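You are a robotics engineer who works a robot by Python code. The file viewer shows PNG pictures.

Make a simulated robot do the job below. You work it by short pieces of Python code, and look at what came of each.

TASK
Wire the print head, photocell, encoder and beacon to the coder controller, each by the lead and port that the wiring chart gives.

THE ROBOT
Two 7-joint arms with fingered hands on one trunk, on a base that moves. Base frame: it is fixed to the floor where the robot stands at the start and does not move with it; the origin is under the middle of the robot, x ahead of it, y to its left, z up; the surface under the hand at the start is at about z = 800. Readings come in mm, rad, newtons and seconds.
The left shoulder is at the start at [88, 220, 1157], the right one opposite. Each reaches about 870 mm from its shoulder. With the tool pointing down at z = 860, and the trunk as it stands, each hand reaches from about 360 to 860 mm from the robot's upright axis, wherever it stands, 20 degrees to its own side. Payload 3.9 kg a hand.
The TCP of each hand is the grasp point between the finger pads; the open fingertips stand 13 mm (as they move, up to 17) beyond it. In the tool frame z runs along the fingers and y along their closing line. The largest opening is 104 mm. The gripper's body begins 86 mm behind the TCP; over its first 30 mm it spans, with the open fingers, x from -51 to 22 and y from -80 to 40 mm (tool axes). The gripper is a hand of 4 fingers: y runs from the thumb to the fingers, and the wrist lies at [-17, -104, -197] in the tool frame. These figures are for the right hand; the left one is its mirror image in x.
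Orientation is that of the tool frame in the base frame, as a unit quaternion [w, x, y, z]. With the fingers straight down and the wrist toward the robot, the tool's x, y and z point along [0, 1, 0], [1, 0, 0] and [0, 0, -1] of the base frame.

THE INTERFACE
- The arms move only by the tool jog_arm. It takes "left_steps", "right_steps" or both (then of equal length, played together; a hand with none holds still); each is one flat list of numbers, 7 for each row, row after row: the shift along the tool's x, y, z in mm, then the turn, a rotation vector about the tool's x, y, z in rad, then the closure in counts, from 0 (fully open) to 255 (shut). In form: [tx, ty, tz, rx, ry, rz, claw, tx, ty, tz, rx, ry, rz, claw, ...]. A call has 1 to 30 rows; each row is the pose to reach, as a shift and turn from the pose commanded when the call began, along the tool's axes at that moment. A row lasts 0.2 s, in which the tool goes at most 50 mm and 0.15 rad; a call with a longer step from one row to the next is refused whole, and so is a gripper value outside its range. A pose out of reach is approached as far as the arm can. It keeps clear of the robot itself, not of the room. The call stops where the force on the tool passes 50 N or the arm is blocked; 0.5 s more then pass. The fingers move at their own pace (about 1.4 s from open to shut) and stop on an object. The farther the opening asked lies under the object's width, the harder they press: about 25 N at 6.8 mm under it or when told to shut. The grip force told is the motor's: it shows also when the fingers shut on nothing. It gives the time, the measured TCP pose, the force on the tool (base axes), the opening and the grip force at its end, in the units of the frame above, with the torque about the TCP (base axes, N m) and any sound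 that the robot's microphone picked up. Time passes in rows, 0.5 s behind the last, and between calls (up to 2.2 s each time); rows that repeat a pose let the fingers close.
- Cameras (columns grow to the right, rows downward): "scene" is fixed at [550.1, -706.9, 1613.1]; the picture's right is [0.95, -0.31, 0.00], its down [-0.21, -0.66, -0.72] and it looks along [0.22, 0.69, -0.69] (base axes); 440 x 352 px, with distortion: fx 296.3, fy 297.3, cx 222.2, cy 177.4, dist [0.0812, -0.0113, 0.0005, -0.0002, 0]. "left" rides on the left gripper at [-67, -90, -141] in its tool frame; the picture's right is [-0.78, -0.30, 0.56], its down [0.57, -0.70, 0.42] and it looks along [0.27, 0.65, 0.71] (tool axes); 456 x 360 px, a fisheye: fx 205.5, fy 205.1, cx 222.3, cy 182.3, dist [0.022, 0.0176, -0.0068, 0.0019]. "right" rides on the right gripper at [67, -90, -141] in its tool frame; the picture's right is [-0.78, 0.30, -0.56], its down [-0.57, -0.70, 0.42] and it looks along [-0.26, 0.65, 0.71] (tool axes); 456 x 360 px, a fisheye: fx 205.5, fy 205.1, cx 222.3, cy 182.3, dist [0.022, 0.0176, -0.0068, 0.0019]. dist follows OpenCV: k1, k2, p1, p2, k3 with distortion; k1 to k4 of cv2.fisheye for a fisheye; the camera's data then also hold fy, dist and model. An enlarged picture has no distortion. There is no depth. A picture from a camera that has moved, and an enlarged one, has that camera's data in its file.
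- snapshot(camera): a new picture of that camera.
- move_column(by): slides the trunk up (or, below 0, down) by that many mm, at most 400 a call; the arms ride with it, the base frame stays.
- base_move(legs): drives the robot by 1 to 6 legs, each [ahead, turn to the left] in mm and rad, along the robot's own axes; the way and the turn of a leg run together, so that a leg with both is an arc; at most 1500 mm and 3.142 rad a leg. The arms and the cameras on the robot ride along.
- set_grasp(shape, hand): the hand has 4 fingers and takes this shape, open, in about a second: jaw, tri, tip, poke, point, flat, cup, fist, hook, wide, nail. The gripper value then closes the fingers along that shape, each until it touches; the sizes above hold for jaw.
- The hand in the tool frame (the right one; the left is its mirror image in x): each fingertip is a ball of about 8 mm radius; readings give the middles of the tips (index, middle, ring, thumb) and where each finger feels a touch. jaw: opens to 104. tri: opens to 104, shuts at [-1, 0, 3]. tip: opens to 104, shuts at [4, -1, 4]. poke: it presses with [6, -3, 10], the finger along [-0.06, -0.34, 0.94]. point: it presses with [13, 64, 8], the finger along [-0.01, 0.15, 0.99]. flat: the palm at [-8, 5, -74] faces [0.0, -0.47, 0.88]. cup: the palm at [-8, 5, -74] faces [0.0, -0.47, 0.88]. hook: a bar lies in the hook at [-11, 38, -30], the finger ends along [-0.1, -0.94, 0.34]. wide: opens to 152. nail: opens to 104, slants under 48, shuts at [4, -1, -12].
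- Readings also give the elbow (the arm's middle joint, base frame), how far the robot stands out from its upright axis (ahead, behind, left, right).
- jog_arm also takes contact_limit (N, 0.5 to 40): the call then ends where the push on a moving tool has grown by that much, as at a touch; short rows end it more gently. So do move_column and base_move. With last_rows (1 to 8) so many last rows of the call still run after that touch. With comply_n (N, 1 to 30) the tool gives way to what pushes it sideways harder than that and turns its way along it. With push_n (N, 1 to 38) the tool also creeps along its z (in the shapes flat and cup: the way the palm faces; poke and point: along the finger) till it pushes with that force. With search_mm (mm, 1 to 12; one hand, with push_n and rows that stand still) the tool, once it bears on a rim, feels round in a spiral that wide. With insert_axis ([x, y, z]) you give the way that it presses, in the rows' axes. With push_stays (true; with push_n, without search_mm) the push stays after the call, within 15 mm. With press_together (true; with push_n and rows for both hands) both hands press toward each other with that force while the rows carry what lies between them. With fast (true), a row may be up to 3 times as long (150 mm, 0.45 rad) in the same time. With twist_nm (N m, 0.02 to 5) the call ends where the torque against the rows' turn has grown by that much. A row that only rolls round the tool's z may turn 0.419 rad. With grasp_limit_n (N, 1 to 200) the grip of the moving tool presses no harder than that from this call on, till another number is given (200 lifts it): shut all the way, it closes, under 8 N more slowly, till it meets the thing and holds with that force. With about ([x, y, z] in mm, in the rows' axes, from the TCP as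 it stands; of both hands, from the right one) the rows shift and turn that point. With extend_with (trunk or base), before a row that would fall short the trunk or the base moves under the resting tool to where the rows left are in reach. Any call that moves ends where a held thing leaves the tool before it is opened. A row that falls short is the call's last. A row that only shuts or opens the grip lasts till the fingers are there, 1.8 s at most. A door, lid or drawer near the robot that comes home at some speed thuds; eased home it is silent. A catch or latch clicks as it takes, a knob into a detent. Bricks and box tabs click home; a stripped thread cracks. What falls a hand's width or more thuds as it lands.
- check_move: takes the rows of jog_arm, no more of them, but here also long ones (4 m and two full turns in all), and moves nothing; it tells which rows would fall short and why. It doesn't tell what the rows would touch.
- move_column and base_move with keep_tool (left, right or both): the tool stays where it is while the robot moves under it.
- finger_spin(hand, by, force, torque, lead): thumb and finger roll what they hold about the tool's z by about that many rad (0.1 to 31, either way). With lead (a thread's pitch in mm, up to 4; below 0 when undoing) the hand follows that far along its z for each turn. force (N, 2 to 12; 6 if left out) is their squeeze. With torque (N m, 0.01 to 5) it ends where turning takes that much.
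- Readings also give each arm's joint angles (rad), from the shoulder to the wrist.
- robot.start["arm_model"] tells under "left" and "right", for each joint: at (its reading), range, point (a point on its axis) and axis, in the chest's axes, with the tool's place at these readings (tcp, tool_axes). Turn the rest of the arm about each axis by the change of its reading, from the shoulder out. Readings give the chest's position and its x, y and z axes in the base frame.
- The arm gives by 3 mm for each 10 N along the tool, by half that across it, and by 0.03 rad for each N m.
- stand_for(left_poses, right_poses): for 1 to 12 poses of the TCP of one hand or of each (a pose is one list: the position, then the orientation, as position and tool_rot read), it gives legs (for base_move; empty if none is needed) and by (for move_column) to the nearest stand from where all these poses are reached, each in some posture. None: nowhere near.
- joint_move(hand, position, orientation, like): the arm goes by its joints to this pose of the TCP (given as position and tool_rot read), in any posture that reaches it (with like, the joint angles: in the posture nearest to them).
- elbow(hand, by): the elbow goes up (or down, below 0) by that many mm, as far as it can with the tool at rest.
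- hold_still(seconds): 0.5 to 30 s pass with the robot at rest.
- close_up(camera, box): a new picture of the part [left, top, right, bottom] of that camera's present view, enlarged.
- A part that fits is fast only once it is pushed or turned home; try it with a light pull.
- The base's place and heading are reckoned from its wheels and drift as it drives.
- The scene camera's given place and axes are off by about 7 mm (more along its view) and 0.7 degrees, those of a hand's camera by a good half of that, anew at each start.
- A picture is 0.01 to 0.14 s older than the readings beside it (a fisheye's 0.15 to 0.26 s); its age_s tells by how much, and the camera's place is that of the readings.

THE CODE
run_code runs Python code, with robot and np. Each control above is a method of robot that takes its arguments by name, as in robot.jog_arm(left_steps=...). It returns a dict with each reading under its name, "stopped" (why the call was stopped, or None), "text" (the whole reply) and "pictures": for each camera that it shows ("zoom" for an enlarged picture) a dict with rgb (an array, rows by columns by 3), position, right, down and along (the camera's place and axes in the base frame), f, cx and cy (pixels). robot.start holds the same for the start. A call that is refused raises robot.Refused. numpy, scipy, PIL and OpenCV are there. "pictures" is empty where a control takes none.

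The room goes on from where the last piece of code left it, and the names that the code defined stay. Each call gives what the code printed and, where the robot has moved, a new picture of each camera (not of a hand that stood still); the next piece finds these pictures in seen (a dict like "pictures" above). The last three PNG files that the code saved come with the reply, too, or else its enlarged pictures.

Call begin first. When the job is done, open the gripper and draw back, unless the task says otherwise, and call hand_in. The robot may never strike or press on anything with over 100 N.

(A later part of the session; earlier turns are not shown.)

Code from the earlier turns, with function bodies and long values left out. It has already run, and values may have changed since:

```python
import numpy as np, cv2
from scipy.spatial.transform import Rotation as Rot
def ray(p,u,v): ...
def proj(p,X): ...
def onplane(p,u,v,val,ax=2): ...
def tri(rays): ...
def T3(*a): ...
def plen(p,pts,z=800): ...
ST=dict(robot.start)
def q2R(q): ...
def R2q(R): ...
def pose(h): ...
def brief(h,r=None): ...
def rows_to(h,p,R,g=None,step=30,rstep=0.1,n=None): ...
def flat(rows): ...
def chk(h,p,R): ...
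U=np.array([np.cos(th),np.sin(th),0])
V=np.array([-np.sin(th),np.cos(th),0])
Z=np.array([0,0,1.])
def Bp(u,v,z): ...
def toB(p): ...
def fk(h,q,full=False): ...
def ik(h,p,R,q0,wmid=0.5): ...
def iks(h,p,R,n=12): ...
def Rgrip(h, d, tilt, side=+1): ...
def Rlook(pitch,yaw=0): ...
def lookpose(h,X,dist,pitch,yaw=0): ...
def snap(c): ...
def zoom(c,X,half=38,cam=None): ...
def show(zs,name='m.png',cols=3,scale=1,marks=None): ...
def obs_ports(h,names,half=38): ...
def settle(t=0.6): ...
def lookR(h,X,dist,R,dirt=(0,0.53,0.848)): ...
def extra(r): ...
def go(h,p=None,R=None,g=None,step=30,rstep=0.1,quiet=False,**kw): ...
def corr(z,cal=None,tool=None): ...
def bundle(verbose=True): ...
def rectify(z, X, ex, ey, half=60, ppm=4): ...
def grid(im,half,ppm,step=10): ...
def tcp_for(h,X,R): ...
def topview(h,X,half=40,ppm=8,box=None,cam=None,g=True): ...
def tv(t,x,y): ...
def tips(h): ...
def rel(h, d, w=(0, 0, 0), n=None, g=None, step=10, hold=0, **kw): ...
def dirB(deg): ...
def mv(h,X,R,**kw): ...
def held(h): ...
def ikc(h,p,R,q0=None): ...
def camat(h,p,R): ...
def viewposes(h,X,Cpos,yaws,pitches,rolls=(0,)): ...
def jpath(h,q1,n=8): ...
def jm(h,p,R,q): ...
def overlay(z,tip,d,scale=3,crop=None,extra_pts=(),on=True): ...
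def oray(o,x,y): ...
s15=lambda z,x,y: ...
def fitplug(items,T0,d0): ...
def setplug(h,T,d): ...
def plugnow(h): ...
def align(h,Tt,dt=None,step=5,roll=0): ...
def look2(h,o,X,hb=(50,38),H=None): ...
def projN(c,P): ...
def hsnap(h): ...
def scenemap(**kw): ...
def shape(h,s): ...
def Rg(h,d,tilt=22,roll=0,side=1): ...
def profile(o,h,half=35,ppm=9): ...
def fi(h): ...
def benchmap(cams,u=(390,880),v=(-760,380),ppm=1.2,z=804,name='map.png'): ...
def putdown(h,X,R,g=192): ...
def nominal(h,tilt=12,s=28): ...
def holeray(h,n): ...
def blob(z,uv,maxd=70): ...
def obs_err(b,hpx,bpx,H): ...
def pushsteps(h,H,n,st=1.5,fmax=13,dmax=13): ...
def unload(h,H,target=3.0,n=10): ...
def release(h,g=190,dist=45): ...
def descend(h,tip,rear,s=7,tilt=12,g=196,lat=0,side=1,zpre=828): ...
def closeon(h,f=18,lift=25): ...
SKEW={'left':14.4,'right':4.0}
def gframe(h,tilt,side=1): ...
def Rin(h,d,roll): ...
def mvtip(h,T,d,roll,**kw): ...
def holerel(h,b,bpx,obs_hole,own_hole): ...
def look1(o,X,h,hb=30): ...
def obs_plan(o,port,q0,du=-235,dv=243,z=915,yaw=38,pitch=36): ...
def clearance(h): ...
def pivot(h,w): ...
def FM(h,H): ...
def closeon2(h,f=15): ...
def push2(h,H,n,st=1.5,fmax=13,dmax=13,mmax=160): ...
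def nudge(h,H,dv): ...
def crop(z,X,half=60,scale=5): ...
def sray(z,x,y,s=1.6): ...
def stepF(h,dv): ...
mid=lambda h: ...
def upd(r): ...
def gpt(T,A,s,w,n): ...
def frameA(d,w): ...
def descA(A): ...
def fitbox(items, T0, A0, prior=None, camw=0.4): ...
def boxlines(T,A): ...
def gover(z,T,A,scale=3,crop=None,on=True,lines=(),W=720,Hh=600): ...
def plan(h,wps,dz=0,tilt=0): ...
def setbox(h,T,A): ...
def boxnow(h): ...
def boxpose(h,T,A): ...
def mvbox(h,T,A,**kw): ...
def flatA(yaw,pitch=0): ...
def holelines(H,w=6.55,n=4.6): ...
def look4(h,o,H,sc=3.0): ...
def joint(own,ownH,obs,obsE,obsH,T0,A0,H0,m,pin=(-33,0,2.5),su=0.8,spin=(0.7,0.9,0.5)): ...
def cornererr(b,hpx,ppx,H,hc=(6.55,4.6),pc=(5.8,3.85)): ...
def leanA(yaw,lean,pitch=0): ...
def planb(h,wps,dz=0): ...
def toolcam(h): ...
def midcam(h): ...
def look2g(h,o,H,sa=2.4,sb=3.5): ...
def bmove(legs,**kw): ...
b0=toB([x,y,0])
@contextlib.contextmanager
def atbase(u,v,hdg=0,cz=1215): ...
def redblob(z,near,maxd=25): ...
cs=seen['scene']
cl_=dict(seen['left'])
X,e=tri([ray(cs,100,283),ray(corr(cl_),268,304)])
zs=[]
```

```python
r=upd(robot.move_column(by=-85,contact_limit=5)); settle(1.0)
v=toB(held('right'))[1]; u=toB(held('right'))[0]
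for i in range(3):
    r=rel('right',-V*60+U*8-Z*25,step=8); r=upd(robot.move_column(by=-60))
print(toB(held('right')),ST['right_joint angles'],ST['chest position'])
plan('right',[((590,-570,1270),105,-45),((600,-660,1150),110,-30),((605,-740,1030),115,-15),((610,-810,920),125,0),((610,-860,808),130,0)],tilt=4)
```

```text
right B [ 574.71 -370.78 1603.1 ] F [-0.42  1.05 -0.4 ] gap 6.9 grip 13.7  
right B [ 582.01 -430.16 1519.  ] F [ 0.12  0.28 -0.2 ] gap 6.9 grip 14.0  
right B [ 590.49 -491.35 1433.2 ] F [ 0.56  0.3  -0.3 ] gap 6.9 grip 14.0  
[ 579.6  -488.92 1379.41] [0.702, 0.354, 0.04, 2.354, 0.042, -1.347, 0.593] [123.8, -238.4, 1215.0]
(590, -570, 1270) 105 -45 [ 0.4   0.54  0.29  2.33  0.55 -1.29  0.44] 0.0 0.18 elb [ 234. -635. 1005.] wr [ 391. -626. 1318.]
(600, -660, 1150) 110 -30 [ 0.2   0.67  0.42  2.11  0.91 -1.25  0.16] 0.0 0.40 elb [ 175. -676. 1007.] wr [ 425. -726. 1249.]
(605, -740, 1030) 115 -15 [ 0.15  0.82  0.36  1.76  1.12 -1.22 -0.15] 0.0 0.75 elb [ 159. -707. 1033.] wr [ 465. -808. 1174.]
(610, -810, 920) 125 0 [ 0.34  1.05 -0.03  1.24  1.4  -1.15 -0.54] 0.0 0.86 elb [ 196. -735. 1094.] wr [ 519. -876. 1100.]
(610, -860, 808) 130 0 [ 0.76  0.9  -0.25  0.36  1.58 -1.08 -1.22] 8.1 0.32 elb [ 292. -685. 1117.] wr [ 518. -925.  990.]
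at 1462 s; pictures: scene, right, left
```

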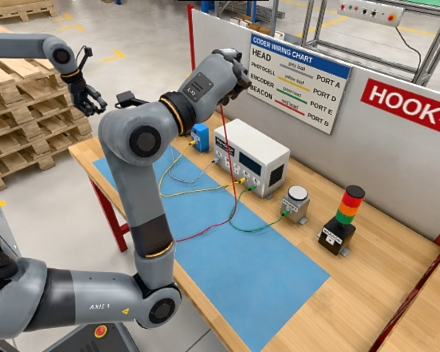

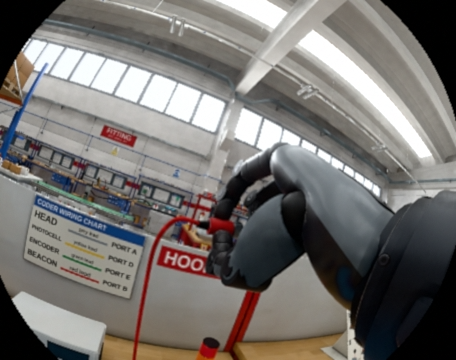

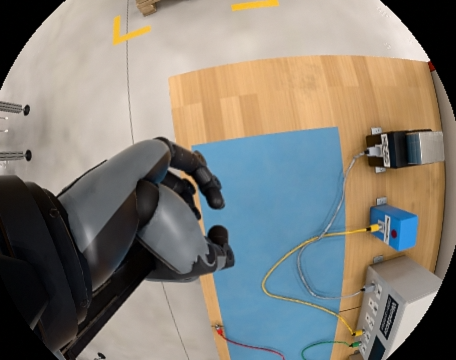

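```python
c=hsnap('left'); benchmap([c],u=(380,760),v=(-520,0),ppm=1.8)
X=onplane(corr(c),218,329,807); print(toB(X))
```

```text
[ 433.87 -257.45  807.  ]
at 1462 s; pictures: map.png
```

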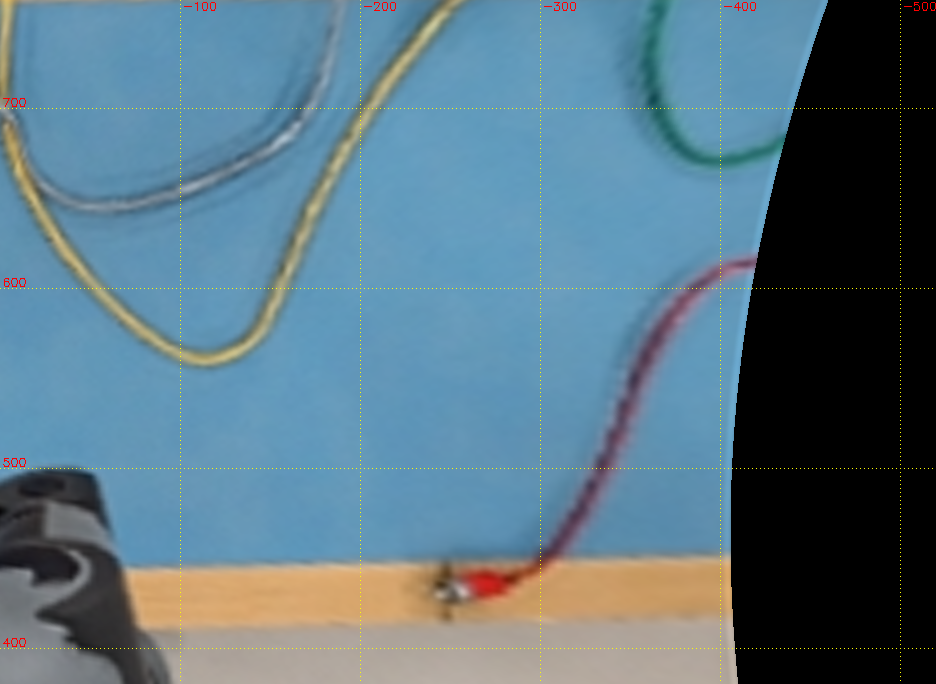

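```python
r=rel('right',U*70+Z*40,step=8)
r=upd(robot.move_column(by=120,contact_limit=5)); c1=hsnap('left')
r=rel('right',V*70+Z*50,step=5); settle(1.0); c2=hsnap('left'); print(toB(held('right')))
benchmap([c2],u=(380,760),v=(-520,0),ppm=1.8)
```

```text
right B [ 659.95 -490.98 1413.7 ] F [-0.01  0.22 -0.3 ] gap 6.9 grip 13.8  
right B [ 661.2 -420.8 1583. ] F [ 0.12  0.28 -0.1 ] gap 6.3 grip 13.9  
[ 649.02 -418.61 1589.21]
at 1479 s; pictures: scene, right, left, map.png
```

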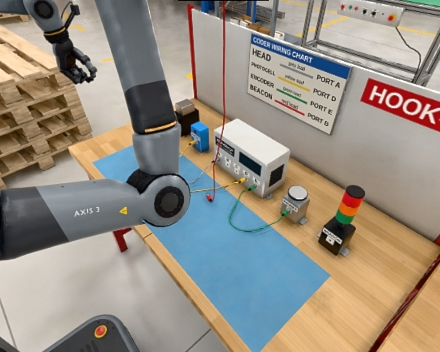

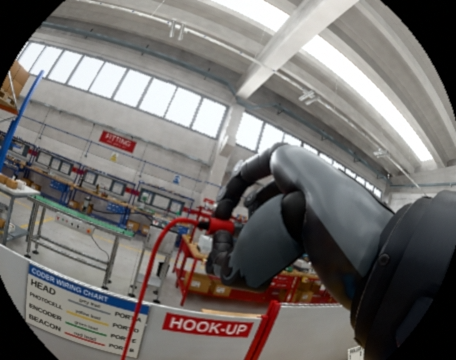

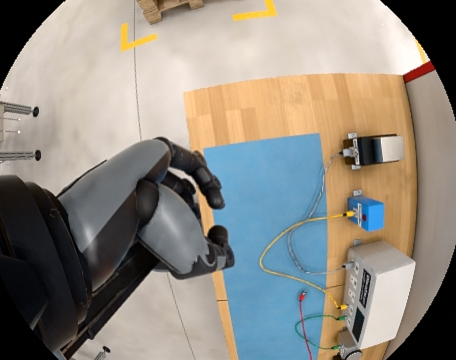

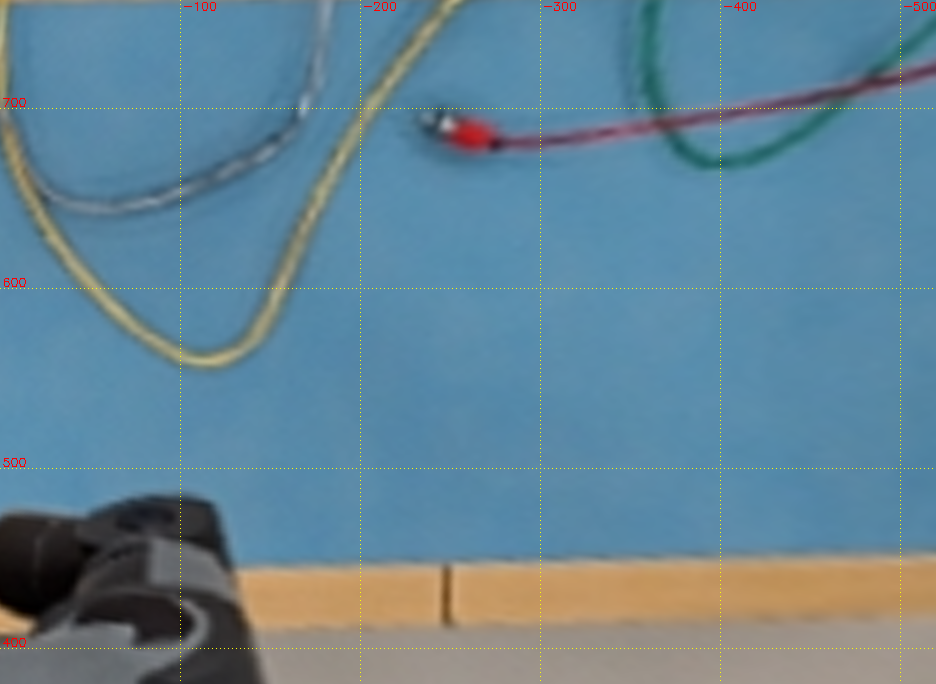

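```python
r=rel('right',-V*90-U*50-Z*20,step=7); r=upd(robot.move_column(by=-50)); c1=hsnap('left')
r=rel('right',-V*90-U*15-Z*40,step=8); r=upd(robot.move_column(by=-70)); c2=hsnap('left')
r=mv('right',Bp(590,-690,1290),Rg('right',dirB(105),4,-45),step=10,rstep=0.04); c3=hsnap('left')
show([c1,c2,c3],scale=1.2); print(toB(held('right')))
```

```text
right B [ 611.26 -510.15 1564.  ] F [-0.5   0.11 -0.6 ] gap 6.6 grip 14.0  
right B [ 595.68 -601.07 1475.2 ] F [0.47 0.34 0.  ] gap 6.5 grip 14.0  
right B [ 600.53 -692.58 1280.1 ] err 1.9 0.003 F [-0.6  -0.39  0.1 ] gap 6.5 grip 14.0 q [ 0.56  0.51  0.64  2.1   0.78 -1.45  0.09] elb [ 274. -631. 1029.]  
[ 590.39 -691.55 1288.85]
at 1493 s; pictures: scene, right, left, m.png
```

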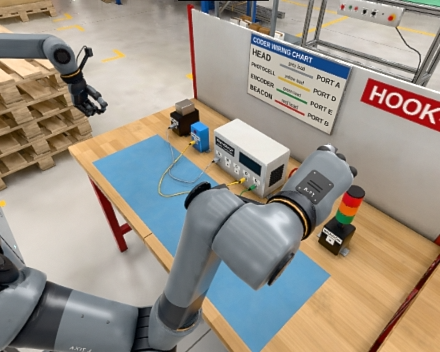

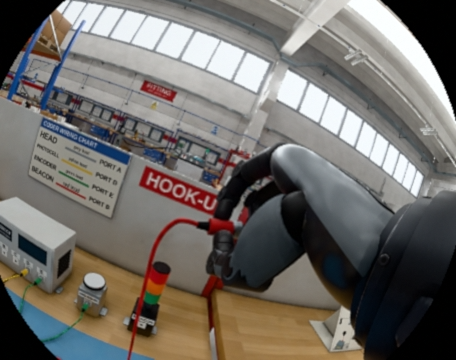

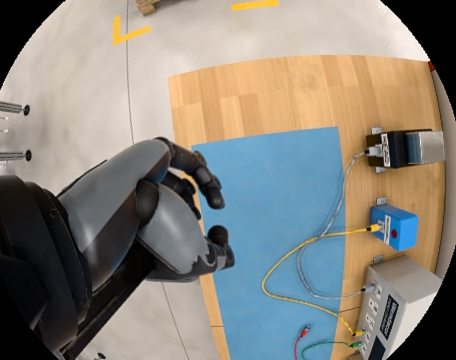

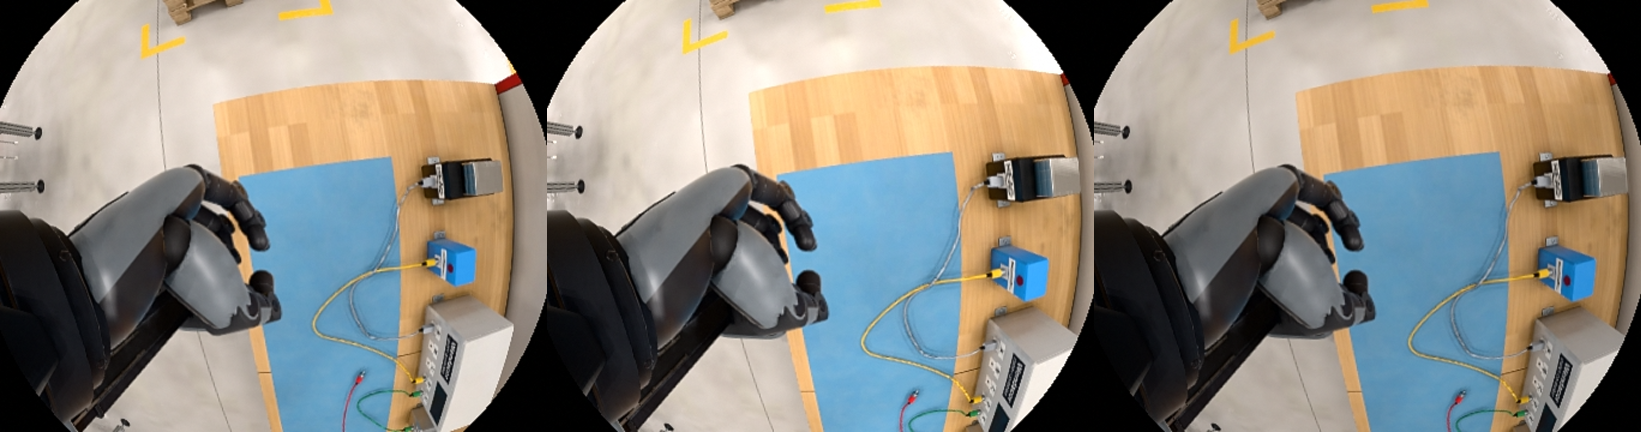

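```python
r=mv('right',Bp(585,-760,1130),Rg('right',dirB(112),4,-20),step=10,rstep=0.04)
r=mv('right',Bp(585,-800,1040),Rg('right',dirB(118),4,-5),step=10,rstep=0.04)
r=bmove([[110,0]],keep_tool='right'); print(toB(held('right')),toB(pose('left')[0]))
c=hsnap('right'); benchmap([c],u=(380,900),v=(-1100,-150),ppm=1.3)
```

```text
right B [ 588.16 -761.04 1118.9 ] err 2.9 0.007 F [-0.47 -0.34 -0.5 ] gap 6.5 grip 13.6 q [ 0.42  0.61  0.65  1.83  0.91 -1.61 -0.2 ] elb [ 229. -663. 1020.]  
right B [ 590.22 -802.18 1026.6 ] err 2.2 0.004 F [-0.18  0.84 -0.4 ] gap 6.5 grip 13.9 q [ 0.41  0.71  0.54  1.54  0.92 -1.62 -0.4 ] elb [ 225. -678. 1041.]  
robot [ 134. -266.] hdg rel 0.0  
[ 587.59 -800.67 1039.54] [ 634.17  129.44 1049.9 ]
at 1503 s; pictures: scene, right, left, map.png
```

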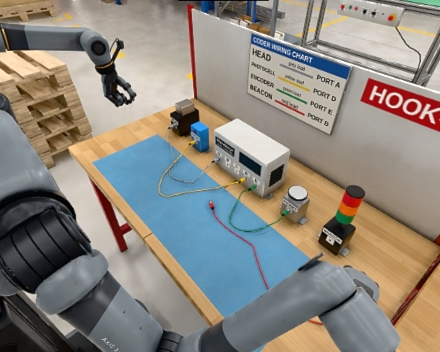

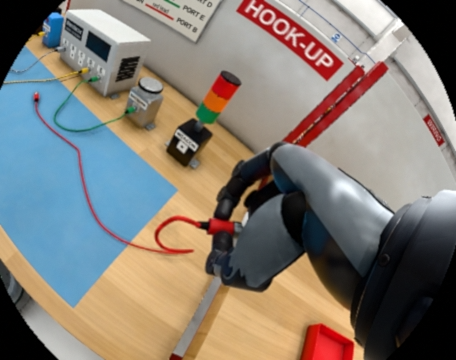

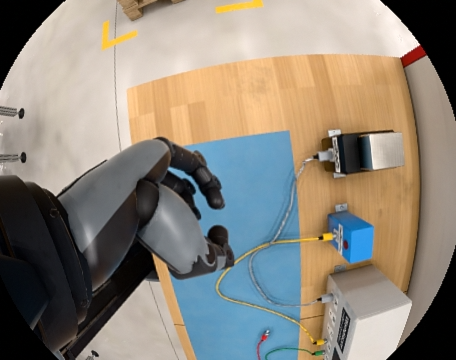

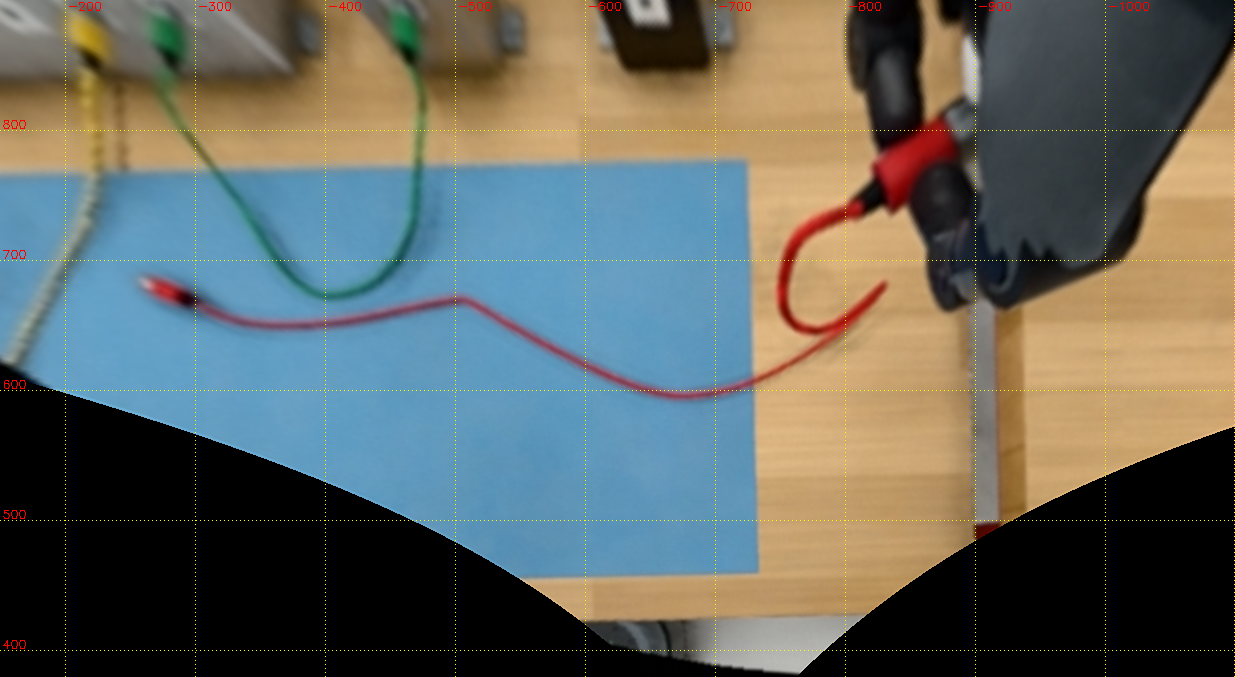

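```python
W=[((520,-740,1030),110,0),((505,-770,970),120,0),((545,-815,905),140,0),((620,-830,860),155,0),((680,-810,830),160,0),((680,-810,808),160,0)]
plan('right',W,tilt=4)
for X,yaw,ro in W[:3]:
    r=mv('right',Bp(*X),Rg('right',dirB(yaw),4,ro),step=10,rstep=0.05)
    if not r['ok']: break
c=hsnap('right'); benchmap([c],u=(380,900),v=(-1000,-150),ppm=1.3)
```

```text
(520, -740, 1030) 110 0 [-0.41  0.79  0.73  2.3   1.19 -1.48  0.02] 0.0 0.21 elb [ 116. -707. 1039.] wr [ 415. -781. 1210.]
(505, -770, 970) 120 0 [-0.51  0.81  0.7   2.15  1.33 -1.34 -0.31] 0.0 0.37 elb [  92. -707. 1051.] wr [ 409. -828. 1150.]
(545, -815, 905) 140 0 [-0.34  1.08  0.43  1.66  1.66 -1.26 -0.84] 0.0 0.75 elb [ 156. -751. 1093.] wr [ 474. -902. 1085.]
(620, -830, 860) 155 0 [ 0.23  1.15 -0.08  1.1   1.8  -1.35 -1.26] 0.0 0.66 elb [ 280. -751. 1107.] wr [ 574. -933. 1040.]
(680, -810, 830) 160 0 [ 0.67  0.95 -0.26  0.58  1.65 -1.42 -1.49] 0.0 0.54 elb [ 383. -701. 1111.] wr [ 644. -916. 1010.]
(680, -810, 808) 160 0 [ 0.77  0.88 -0.25  0.36  1.58 -1.41 -1.62] 2.4 0.32 elb [ 409. -681. 1117.] wr [ 641. -914.  989.]
right B [ 520.7  -741.49 1017.4 ] err 2.0 0.002 F [-0.2  0.3  0.2] gap 6.5 grip 14.3 q [-0.19  0.58  0.73  2.3   1.03 -1.72 -0.09] elb [ 169. -668.  988.]  
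right B [ 508.22 -774.43  955.9 ] err 2.2 0.004 F [-0.37  0.16 -0.4 ] gap 5.9 grip 14.0 q [-0.25  0.55  0.75  2.14  1.12 -1.64 -0.41] elb [ 151. -657.  986.]  
right B [ 550.04 -816.73  893.1 ] err 2.2 0.004 F [ 1.43 -0.72  0.1 ] gap 5.9 grip 14.3 q [-0.08  0.71  0.63  1.66  1.27 -1.63 -0.88] elb [ 204. -694. 1006.]
at 1510 s; pictures: scene, right, map.png
```

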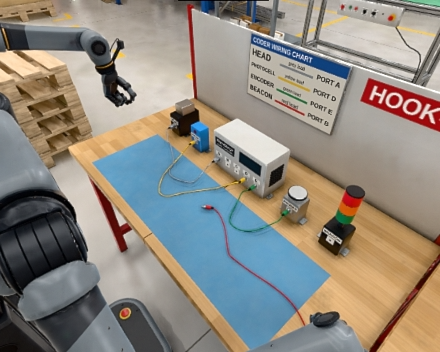

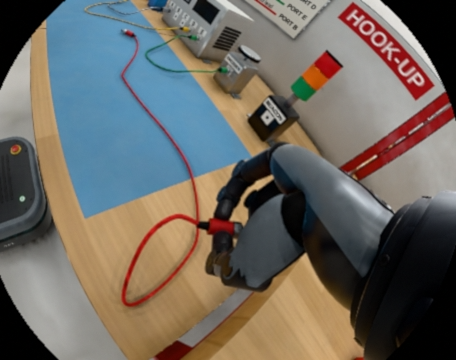

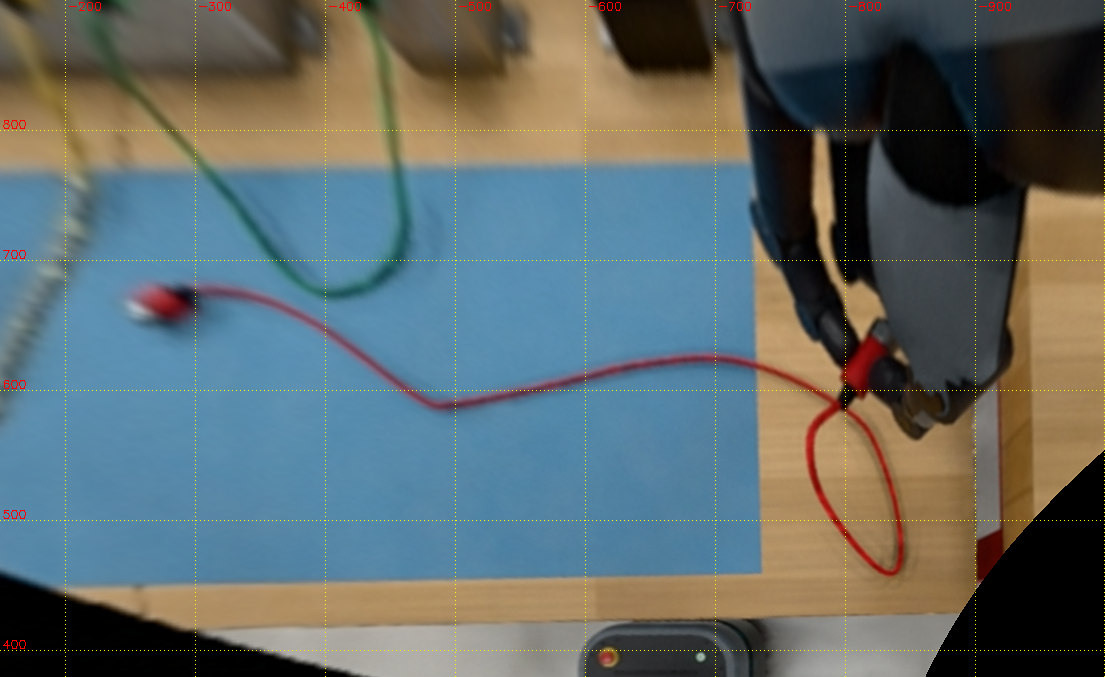

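```python
r=mv('right',Bp(550,-720,870),Rg('right',dirB(155),4,0),step=8,rstep=0.05)
r=mv('right',Bp(550,-690,828),Rg('right',dirB(160),4,0),step=8,rstep=0.05); settle()
c=hsnap('right'); benchmap([c],u=(380,800),v=(-950,-450),ppm=1.8)
```

```text
right B [ 552.05 -720.65  856.  ] err 1.9 0.007 F [-0.17  0.62  0.7 ] gap 6.0 grip 14.2 q [-0.13  0.61  0.46  1.83  1.26 -1.63 -0.95] elb [ 191. -666.  987.]  
right B [ 554.2  -690.24  816.2 ] err 1.4 0.003 F [0.01 0.54 0.  ] gap 6.1 grip 13.7 q [-0.13  0.57  0.37  1.79  1.23 -1.58 -1.04] elb [ 191. -657.  979.]
at 1516 s; pictures: scene, right, map.png
```

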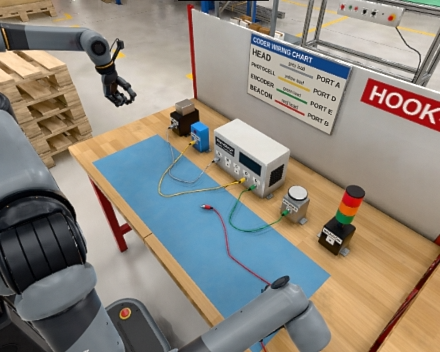

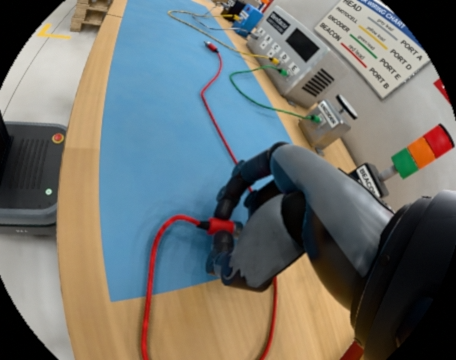

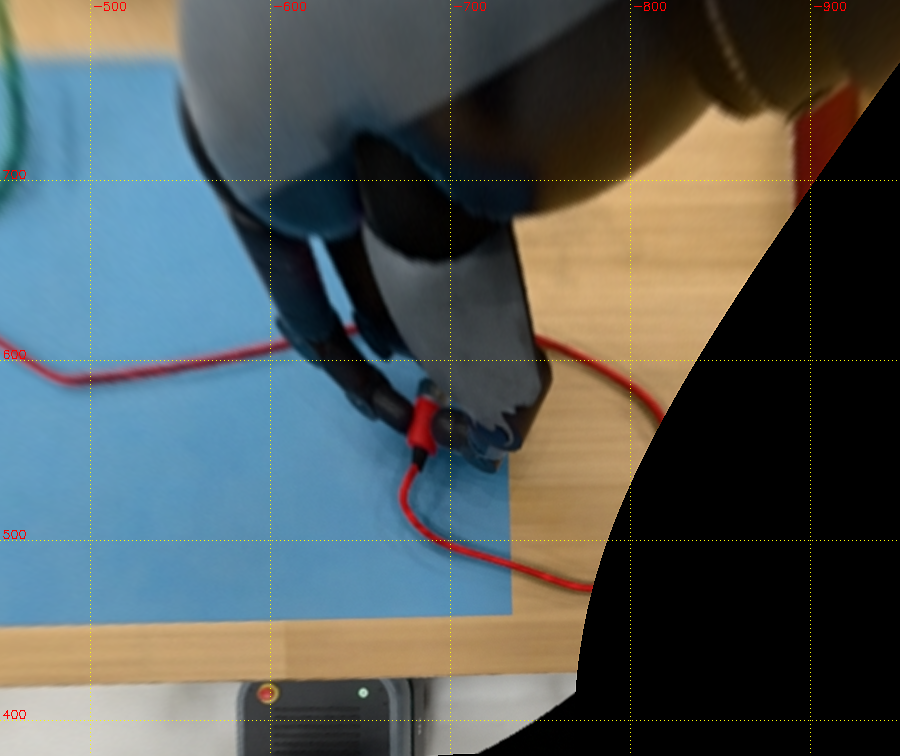

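```python
r=rel('right',-Z*12,step=4,contact_limit=3); r=rel('right',-Z*12,step=0.8,contact_limit=2); settle(); print(toB(ST['right_mean force']),[toB(x) for x in tips('right')])
r=rel('right',[0,0,0],n=1,g=255,hold=2,grasp_limit_n=4)
r=rel('right',[0,0,0],n=1,g=208,hold=4); z1=zoom('right',held('right'),45)
r=rel('right',[0,0,0],n=1,g=185,hold=3); r=rel('right',Z*70,step=6); settle(1)
c=hsnap('right'); benchmap([c],u=(380,800),v=(-950,-450),ppm=1.8)
```

```text
right B [ 554.28 -690.82  804.  ] F [-0.11  0.26  0.1 ] gap 6.1 grip 14.1  
right B [ 553.28 -690.61  800.2 ] F [-0.09  0.04  0.1 ] gap 6.1 grip 13.9 stopped in row 9 (right hand): the force on the tool changed by as much as was asked; the commanded pose now lies on the row's line, as far along as the tool got ["stopped in row 9 (right hand): the force on the tool changed by as much as was asked; the commanded pose now lies on the row's line, as far along as the tool got"]
[0.01 0.05 0.63] [array([ 552.34, -679.44,  813.01]), array([ 544.96, -702.46,  813.62])]
right B [ 553.37 -690.65  800.4 ] F [ 0.22 -0.75  2.1 ] gap 7.0 grip 3.9  
right B [ 553.28 -690.61  800.  ] F [-0.66  0.5  -0.2 ] gap 19.5 grip 0.0  
right B [ 553.28 -690.61  800.  ] F [-0.87 -0.5  -0.4 ] gap 27.8 grip 0.0  
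right B [ 552.86 -691.84  868.2 ] F [0.16 0.37 0.2 ] gap 27.8 grip 0.0
at 1528 s; pictures: scene, right, map.png
```

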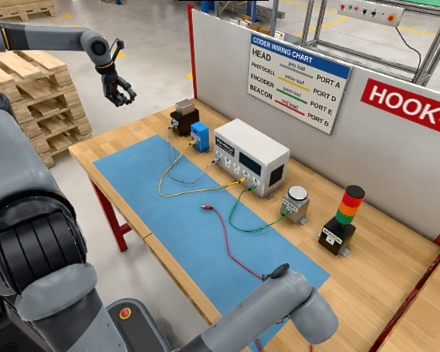

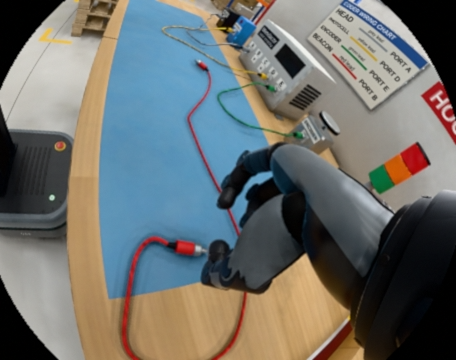

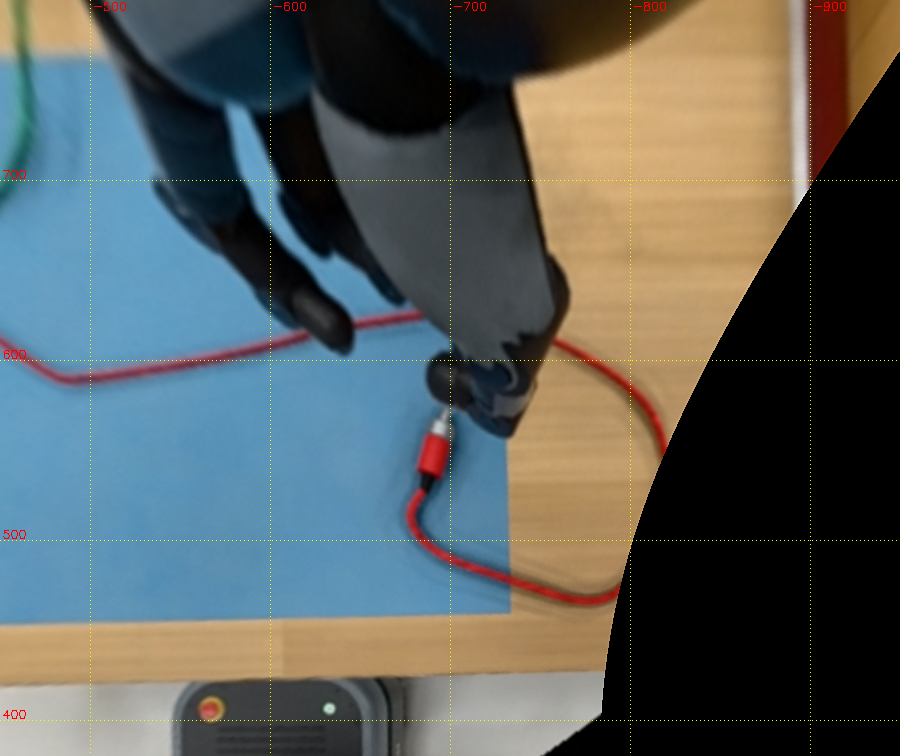

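```python
r=rel('right',Z*110,step=20)
r=bmove([[60,0]])
SKEW['right']=3
R=Rg('right',dirB(-20),14,0); q,e,m=ik('right',tcp_for('right',Bp(545,-688,808),R),R,np.array([1.7,1.14,-1.98,1.55,-1.17,1.75,0.39])); print(q,e,m)
R=Rg('right',dirB(-40),14,0); p=tcp_for('right',Bp(580,-660,1010),R); q,e,m=ik('right',p,R,q); print(q,e,m); jpath('right',q,10)
```

```text
right B [ 550.92 -690.79  978.2 ] F [0.42 0.47 0.1 ] gap 27.8 grip 0.2  
robot [ 194. -266.] hdg rel -0.1  
[ 1.15  1.46 -1.88  1.99 -2.22  1.42 -0.04] 0.00840080700915788 0.5255483911957723
[ 1.65  1.64 -1.85  2.05 -1.72  1.84 -0.07] 0.0010266134129555315 0.1707587682672309
  tcp [ 611. -691.  979.] cam [ 509. -733. 1122.] wrist [ 570. -797. 1171.] elb [ 258. -714. 1030.]
  tcp [ 744. -679. 1026.] cam [ 596. -675. 1128.] wrist [ 626. -729. 1208.] elb [ 311. -724. 1050.]
  tcp [ 845. -639. 1126.] cam [ 667. -623. 1150.] wrist [ 657. -657. 1245.] elb [ 356. -730. 1079.]
  tcp [ 884. -546. 1244.] cam [ 715. -568. 1185.] wrist [ 667. -586. 1272.] elb [ 391. -733. 1115.]
  tcp [ 853. -415. 1313.] cam [ 735. -510. 1215.] wrist [ 661. -526. 1284.] elb [ 414. -735. 1155.]
  tcp [ 775. -300. 1287.] cam [ 729. -461. 1221.] wrist [ 649. -484. 1278.] elb [ 426. -736. 1196.]
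  tcp [ 695. -265. 1178.] cam [ 713. -443. 1197.] wrist [ 636. -465. 1259.] elb [ 426. -737. 1235.]
  tcp [ 642. -338. 1053.] cam [ 698. -470. 1162.] wrist [ 625. -469. 1232.] elb [ 417. -739. 1270.]
  tcp [ 611. -492.  982.] cam [ 684. -535. 1141.] wrist [ 617. -496. 1205.] elb [ 399. -743. 1299.]
  tcp [ 578. -660.  997.] cam [ 665. -614. 1147.] wrist [ 607. -537. 1181.] elb [ 374. -747. 1318.]
at 1531 s; pictures: scene, right, left
```

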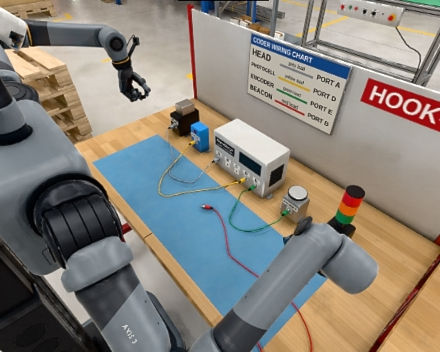

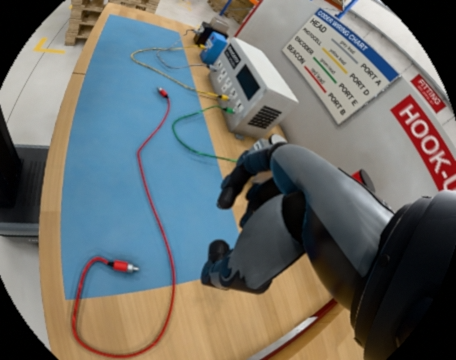

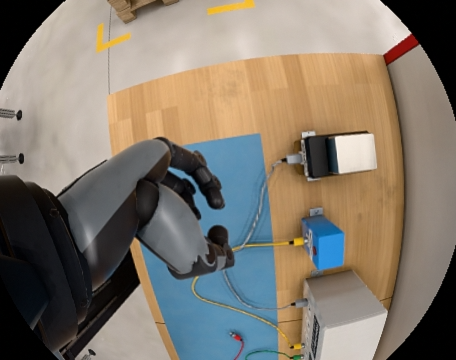

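```python
qt,pt,Rt=q,p,R
R1=Rlook(10,30); p1=Bp(600,-620,1000); q1,e,m=ik('right',p1,R1,np.array([-0.4,1.7,-0.1,2.1,-0.3,-0.3,1.4])); print(q1,e,m); jpath('right',q1,6)
sv=ST['right_joint angles']; ST['right_joint angles']=list(q1); print(); jpath('right',qt,8); ST['right_joint angles']=sv
```

```text
[ 1.12  2.31 -1.8   2.29 -0.32  0.3   1.7 ] 0.0022475408455087287 0.22083739486148612
  tcp [ 611. -691.  979.] cam [ 509. -733. 1122.] wrist [ 570. -797. 1171.] elb [ 258. -714. 1030.]
  tcp [ 734. -644. 1020.] cam [ 609. -617. 1147.] wrist [ 642. -678. 1221.] elb [ 320. -750. 1099.]
  tcp [ 803. -602. 1064.] cam [ 649. -549. 1141.] wrist [ 651. -603. 1227.] elb [ 345. -768. 1182.]
  tcp [ 804. -580. 1076.] cam [ 635. -543. 1126.] wrist [ 627. -599. 1210.] elb [ 327. -772. 1262.]
  tcp [ 733. -597. 1046.] cam [ 569. -582. 1118.] wrist [ 574. -649. 1194.] elb [ 271. -762. 1322.]
  tcp [ 600. -620. 1000.] cam [ 469. -619. 1123.] wrist [ 490. -703. 1175.] elb [ 189. -739. 1343.]

  tcp [ 600. -620. 1000.] cam [ 469. -619. 1123.] wrist [ 490. -703. 1175.] elb [ 189. -739. 1343.]
  tcp [ 585. -579.  989.] cam [ 457. -626. 1106.] wrist [ 511. -679. 1174.] elb [ 212. -751. 1330.]
  tcp [ 565. -558.  975.] cam [ 464. -646. 1095.] wrist [ 530. -655. 1173.] elb [ 237. -759. 1321.]
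  tcp [ 549. -556.  962.] cam [ 493. -665. 1094.] wrist [ 547. -630. 1173.] elb [ 264. -764. 1314.]
  tcp [ 541. -570.  954.] cam [ 536. -673. 1101.] wrist [ 562. -606. 1173.] elb [ 291. -766. 1310.]
  tcp [ 543. -596.  954.] cam [ 584. -665. 1115.] wrist [ 577. -582. 1174.] elb [ 320. -763. 1309.]
  tcp [ 557. -628.  967.] cam [ 629. -643. 1132.] wrist [ 592. -560. 1176.] elb [ 347. -757. 1312.]
  tcp [ 578. -660.  997.] cam [ 665. -614. 1147.] wrist [ 607. -537. 1181.] elb [ 374. -747. 1318.]
at 1531 s; pictures: none, as the robot has not moved
```

```python
r=go('right',Bp(610,-620,1010),R1,step=25)
r=upd(robot.elbow(hand='right',by=300)); print(ST['right_joint angles'],toB(ST['right_elbow']))
jpath('right',qt,8)
```

```text
right B [ 611.26 -619.06 1010.7 ] err 1.7 0.005 F [-0.33  0.25  0.2 ] gap 27.8 grip 0.0 q [-0.28  0.62  0.53  2.45  1.2  -1.47 -0.27] elb [ 206. -669.  994.]  
[-1.112, 1.421, 0.89, 2.414, 1.627, -0.599, -0.148] [ 158.69 -764.43 1246.9 ]
  tcp [ 610. -620. 1010.] cam [ 479. -619. 1134.] wrist [ 500. -703. 1186.] elb [ 158. -764. 1248.]
  tcp [ 711. -593. 1073.] cam [ 536. -605. 1115.] wrist [ 538. -679. 1185.] elb [ 200. -775. 1210.]
  tcp [ 748. -507. 1150.] cam [ 584. -574. 1114.] wrist [ 571. -637. 1192.] elb [ 250. -779. 1193.]
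  tcp [ 709. -398. 1184.] cam [ 613. -534. 1117.] wrist [ 591. -586. 1202.] elb [ 300. -778. 1195.]
  tcp [ 629. -330. 1139.] cam [ 626. -508. 1114.] wrist [ 599. -540. 1206.] elb [ 341. -771. 1215.]
  tcp [ 566. -359. 1042.] cam [ 636. -512. 1105.] wrist [ 600. -512. 1200.] elb [ 369. -763. 1247.]
  tcp [ 557. -489.  971.] cam [ 652. -552. 1111.] wrist [ 602. -510. 1189.] elb [ 380. -754. 1283.]
  tcp [ 580. -660.  997.] cam [ 667. -613. 1148.] wrist [ 609. -537. 1181.] elb [ 376. -746. 1319.]
at 1535 s; pictures: scene, right
```

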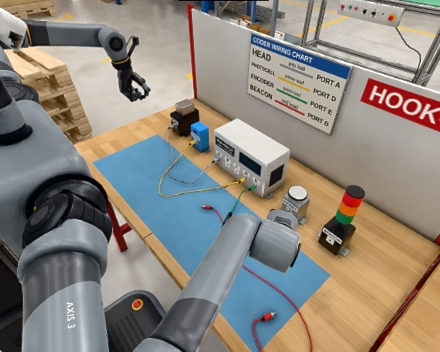

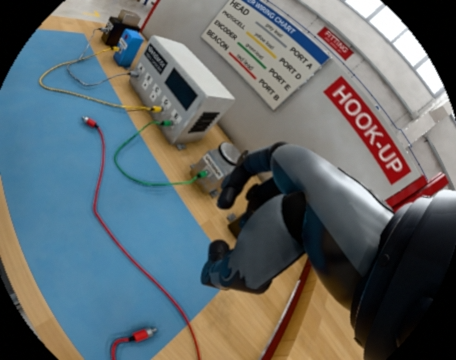

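```python
q0=np.array(ST['right_joint angles']); qm=0.5*(q0+qt); pm,Rm=fk('right',qm)
r=jm('right',pm,Rm,qm); r=jm('right',pt,Rt,qt)
r=mv('right',Bp(525,-678,875),Rg('right',dirB(-20),14,0),g=198,step=20); settle()
t=topview('right',Bp(552,-690,807),40,9); show([t])
```

```text
right B [ 670.13 -354.78 1171.4 ] q [ 0.3   1.58 -0.52  2.25  0.03  0.61 -0.17]  
right B [ 579.74 -660.6   995.1 ] q [ 1.55  1.66 -1.73  2.06 -1.73  1.86 -0.08]  
right B [ 522.19 -678.37  863.9 ] err 2.6 0.004 F [ 0.05 -0.89 -0.4 ] gap 22.7 grip 0.2 q [ 1.33  1.66 -1.94  2.22 -2.17  1.51 -0.08] elb [ 367. -759. 1283.]
at 1544 s; pictures: scene, right, m.png
```

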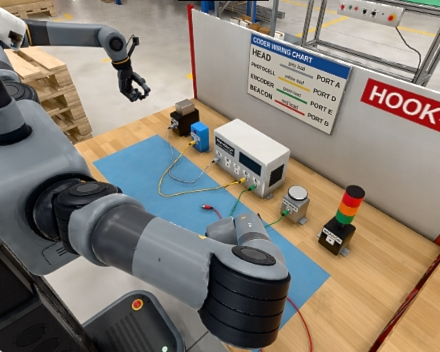

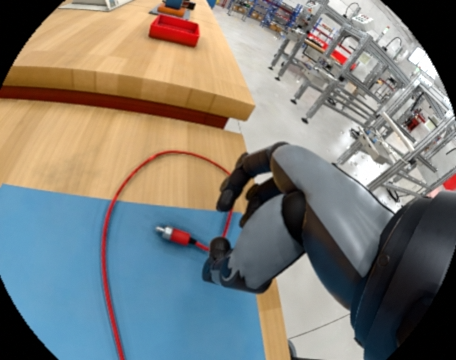

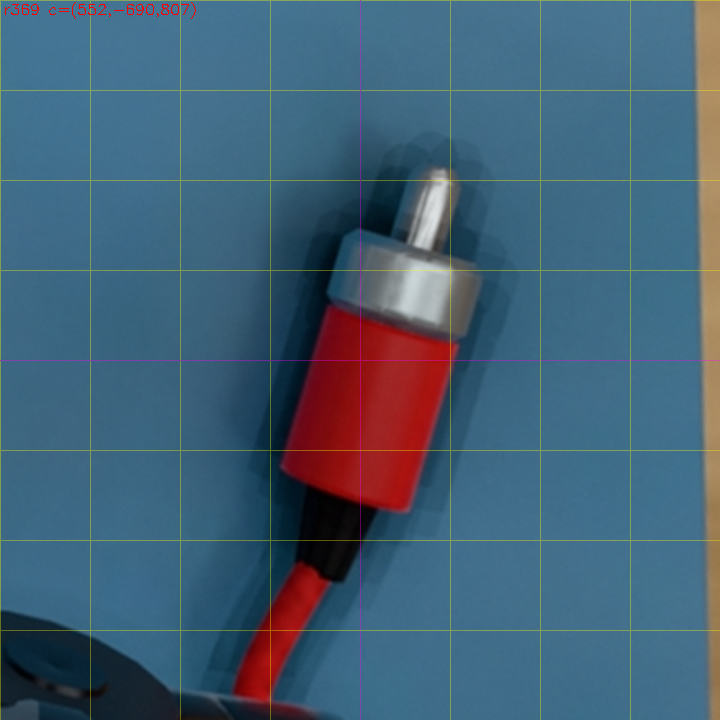

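```python
def descend2(h,tip,rear,s=7.5,tilt=15,g=198,zpre=835):
    d=tip-rear; L=np.linalg.norm(d); d=d/L; G=rear+s*d; R=Rg(h,d,tilt,0); print('len %.1f yaw %.0f'%(L,np.degrees(np.arctan2(d@V,d@U))),toB(G))
    P_=G.copy(); P_[2]=zpre; r=mv(h,P_,R,g=g,step=15,rstep=0.07)
    if not r['ok']: return None
    settle(); m=0.5*(midcam(h)+mid(h)); e=G-m; e[2]=817-m[2]; r=rel(h,e,step=4,contact_limit=4)
    if not r['stopped']: r=rel(h,-Z*13,step=0.8,contact_limit=2.2)
    settle(); print(toB(ST[h+'_mean force']),[toB(x) for x in tips(h)],toB(midcam(h)-G)); fi(h)
    return zoom(h,held(h),45)
rear=tv(t,345,490); tip=tv(t,437,165)
z=descend2('right',tip,rear); show([z],scale=1.6)
```

```text
len 37.5 yaw -16 [ 544.77 -690.38  807.  ]
right B [ 542.79 -692.75  820.  ] err 2.2 0.005 F [0.6  0.39 0.1 ] gap 22.7 grip 0.0 q [ 1.25  1.54 -1.96  2.09 -2.26  1.42 -0.08] elb [ 392. -754. 1264.]  
right B [ 543.04 -691.66  806.2 ] F [0.56 0.3  1.2 ] gap 22.7 grip 0.1  
right B [ 542.8  -691.45  796.6 ] F [-0.13 -0.05  0.  ] gap 23.0 grip 0.0 stopped in row 12 (right hand): the force on the tool changed by as much as was asked; the commanded pose now lies on the row's line, as far along as the tool got ["stopped in row 12 (right hand): the force on the tool changed by as much as was asked; the commanded pose now lies on the row's line, as far along as the tool got"]
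[-0.04 -0.23  0.16] [array([ 542.38, -710.55,  811.54]), array([ 547.59, -670.5 ,  808.49])] [0.48 0.15 3.19]
   tips [9.4, 18.6, -12.4] [0.9, -21.0, -12.7] touch None
at 1551 s; pictures: scene, right, m.png
```

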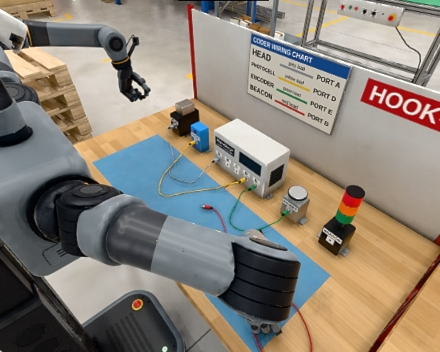

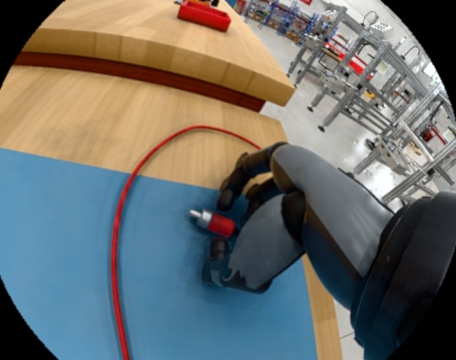

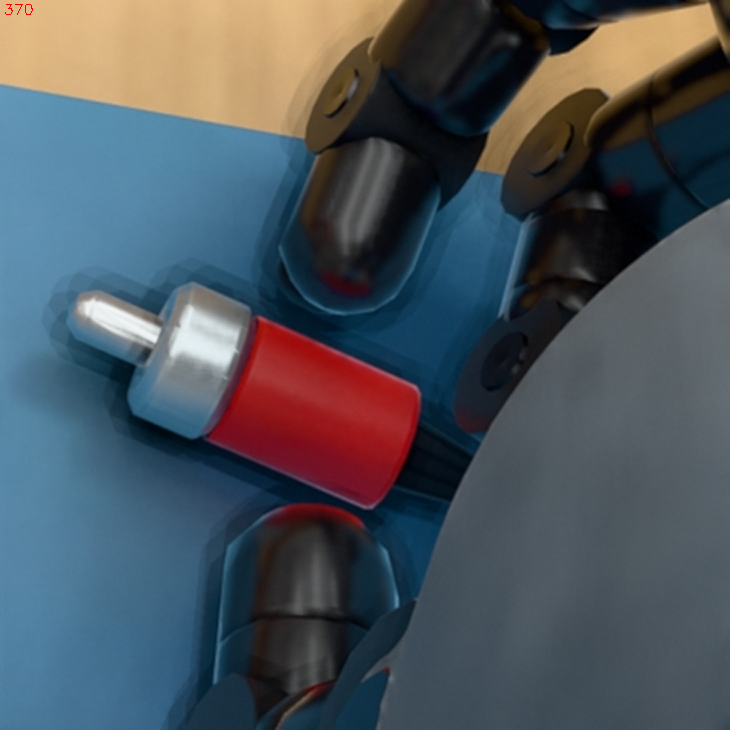

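```python
d=(tip-rear)/np.linalg.norm(tip-rear)
R=pose('right')[1]; R2=Rot.from_rotvec(d*np.radians(3.5)).as_matrix()@R; print([toB(R2@np.array(f)-R@np.array(f)) for f in (ST['right_fingertips'][0],ST['right_fingertips'][3])])
```

```text
[array([-0.24, -0.84, -1.16]), array([-0.21, -0.74,  1.29])]
at 1551 s; pictures: none, as the robot has not moved
```

```python
r=rel('right',np.cross(Z,d)*0.8,w=d*np.radians(3.5),n=2,hold=2)
r=rel('right',-Z*3,step=0.5,contact_limit=1.6); settle(); print(toB(ST['right_mean force']),[toB(x) for x in tips('right')]); fi('right')
zs=closeon2('right',15); show(zs,scale=1.6)
```

```text
right B [ 543.66 -689.2   796.4 ] F [-0.26 -0.11  0.  ] gap 23.4 grip 0.1  
right B [ 543.37 -690.38  795.6 ] F [ 0.46 -0.2   1.  ] gap 23.5 grip 0.1 stopped in row 4 (right hand): the force on the tool changed by as much as was asked; the commanded pose now lies on the row's line, as far along as the tool got ["stopped in row 4 (right hand): the force on the tool changed by as much as was asked; the commanded pose now lies on the row's line, as far along as the tool got"]
[0.11 0.32 0.48] [array([ 542.89, -710.28,  809.37]), array([ 547.12, -671.64,  809.49])]
   tips [9.4, 18.6, -12.4] [0.8, -19.3, -13.5] touch None
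right B [ 543.46 -690.42  795.4 ] F [-0.01  0.22 -0.3 ] gap 9.0 grip 5.1  
   tips [8.2, 8.6, -12.1] [0.9, -16.0, -14.6] touch [[6.8, 3.7, -10.8], None, None, [1.2, -8.5, -12.2]]
right B [ 543.5  -690.33  800.4 ] F [0.16 1.13 0.4 ] gap 8.9 grip 5.2  
right B [ 542.65 -689.53  814.2 ] F [-0.04 -0.85  0.2 ] gap 8.9 grip 5.4  
right B [ 542.66 -689.75  813.9 ] F [0.77 0.54 1.  ] gap 7.1 grip 10.5  
right B [ 542.7  -689.66  814.  ] F [ 0.53  0.21 -0.2 ] gap 5.9 grip 14.9  
   tips [7.9, 8.3, -11.6] [-0.5, -13.9, -13.9] touch [[6.4, 3.8, -11.0], None, None, [1.5, -9.2, -12.2]]
at 1560 s; pictures: scene, right, m.png
```

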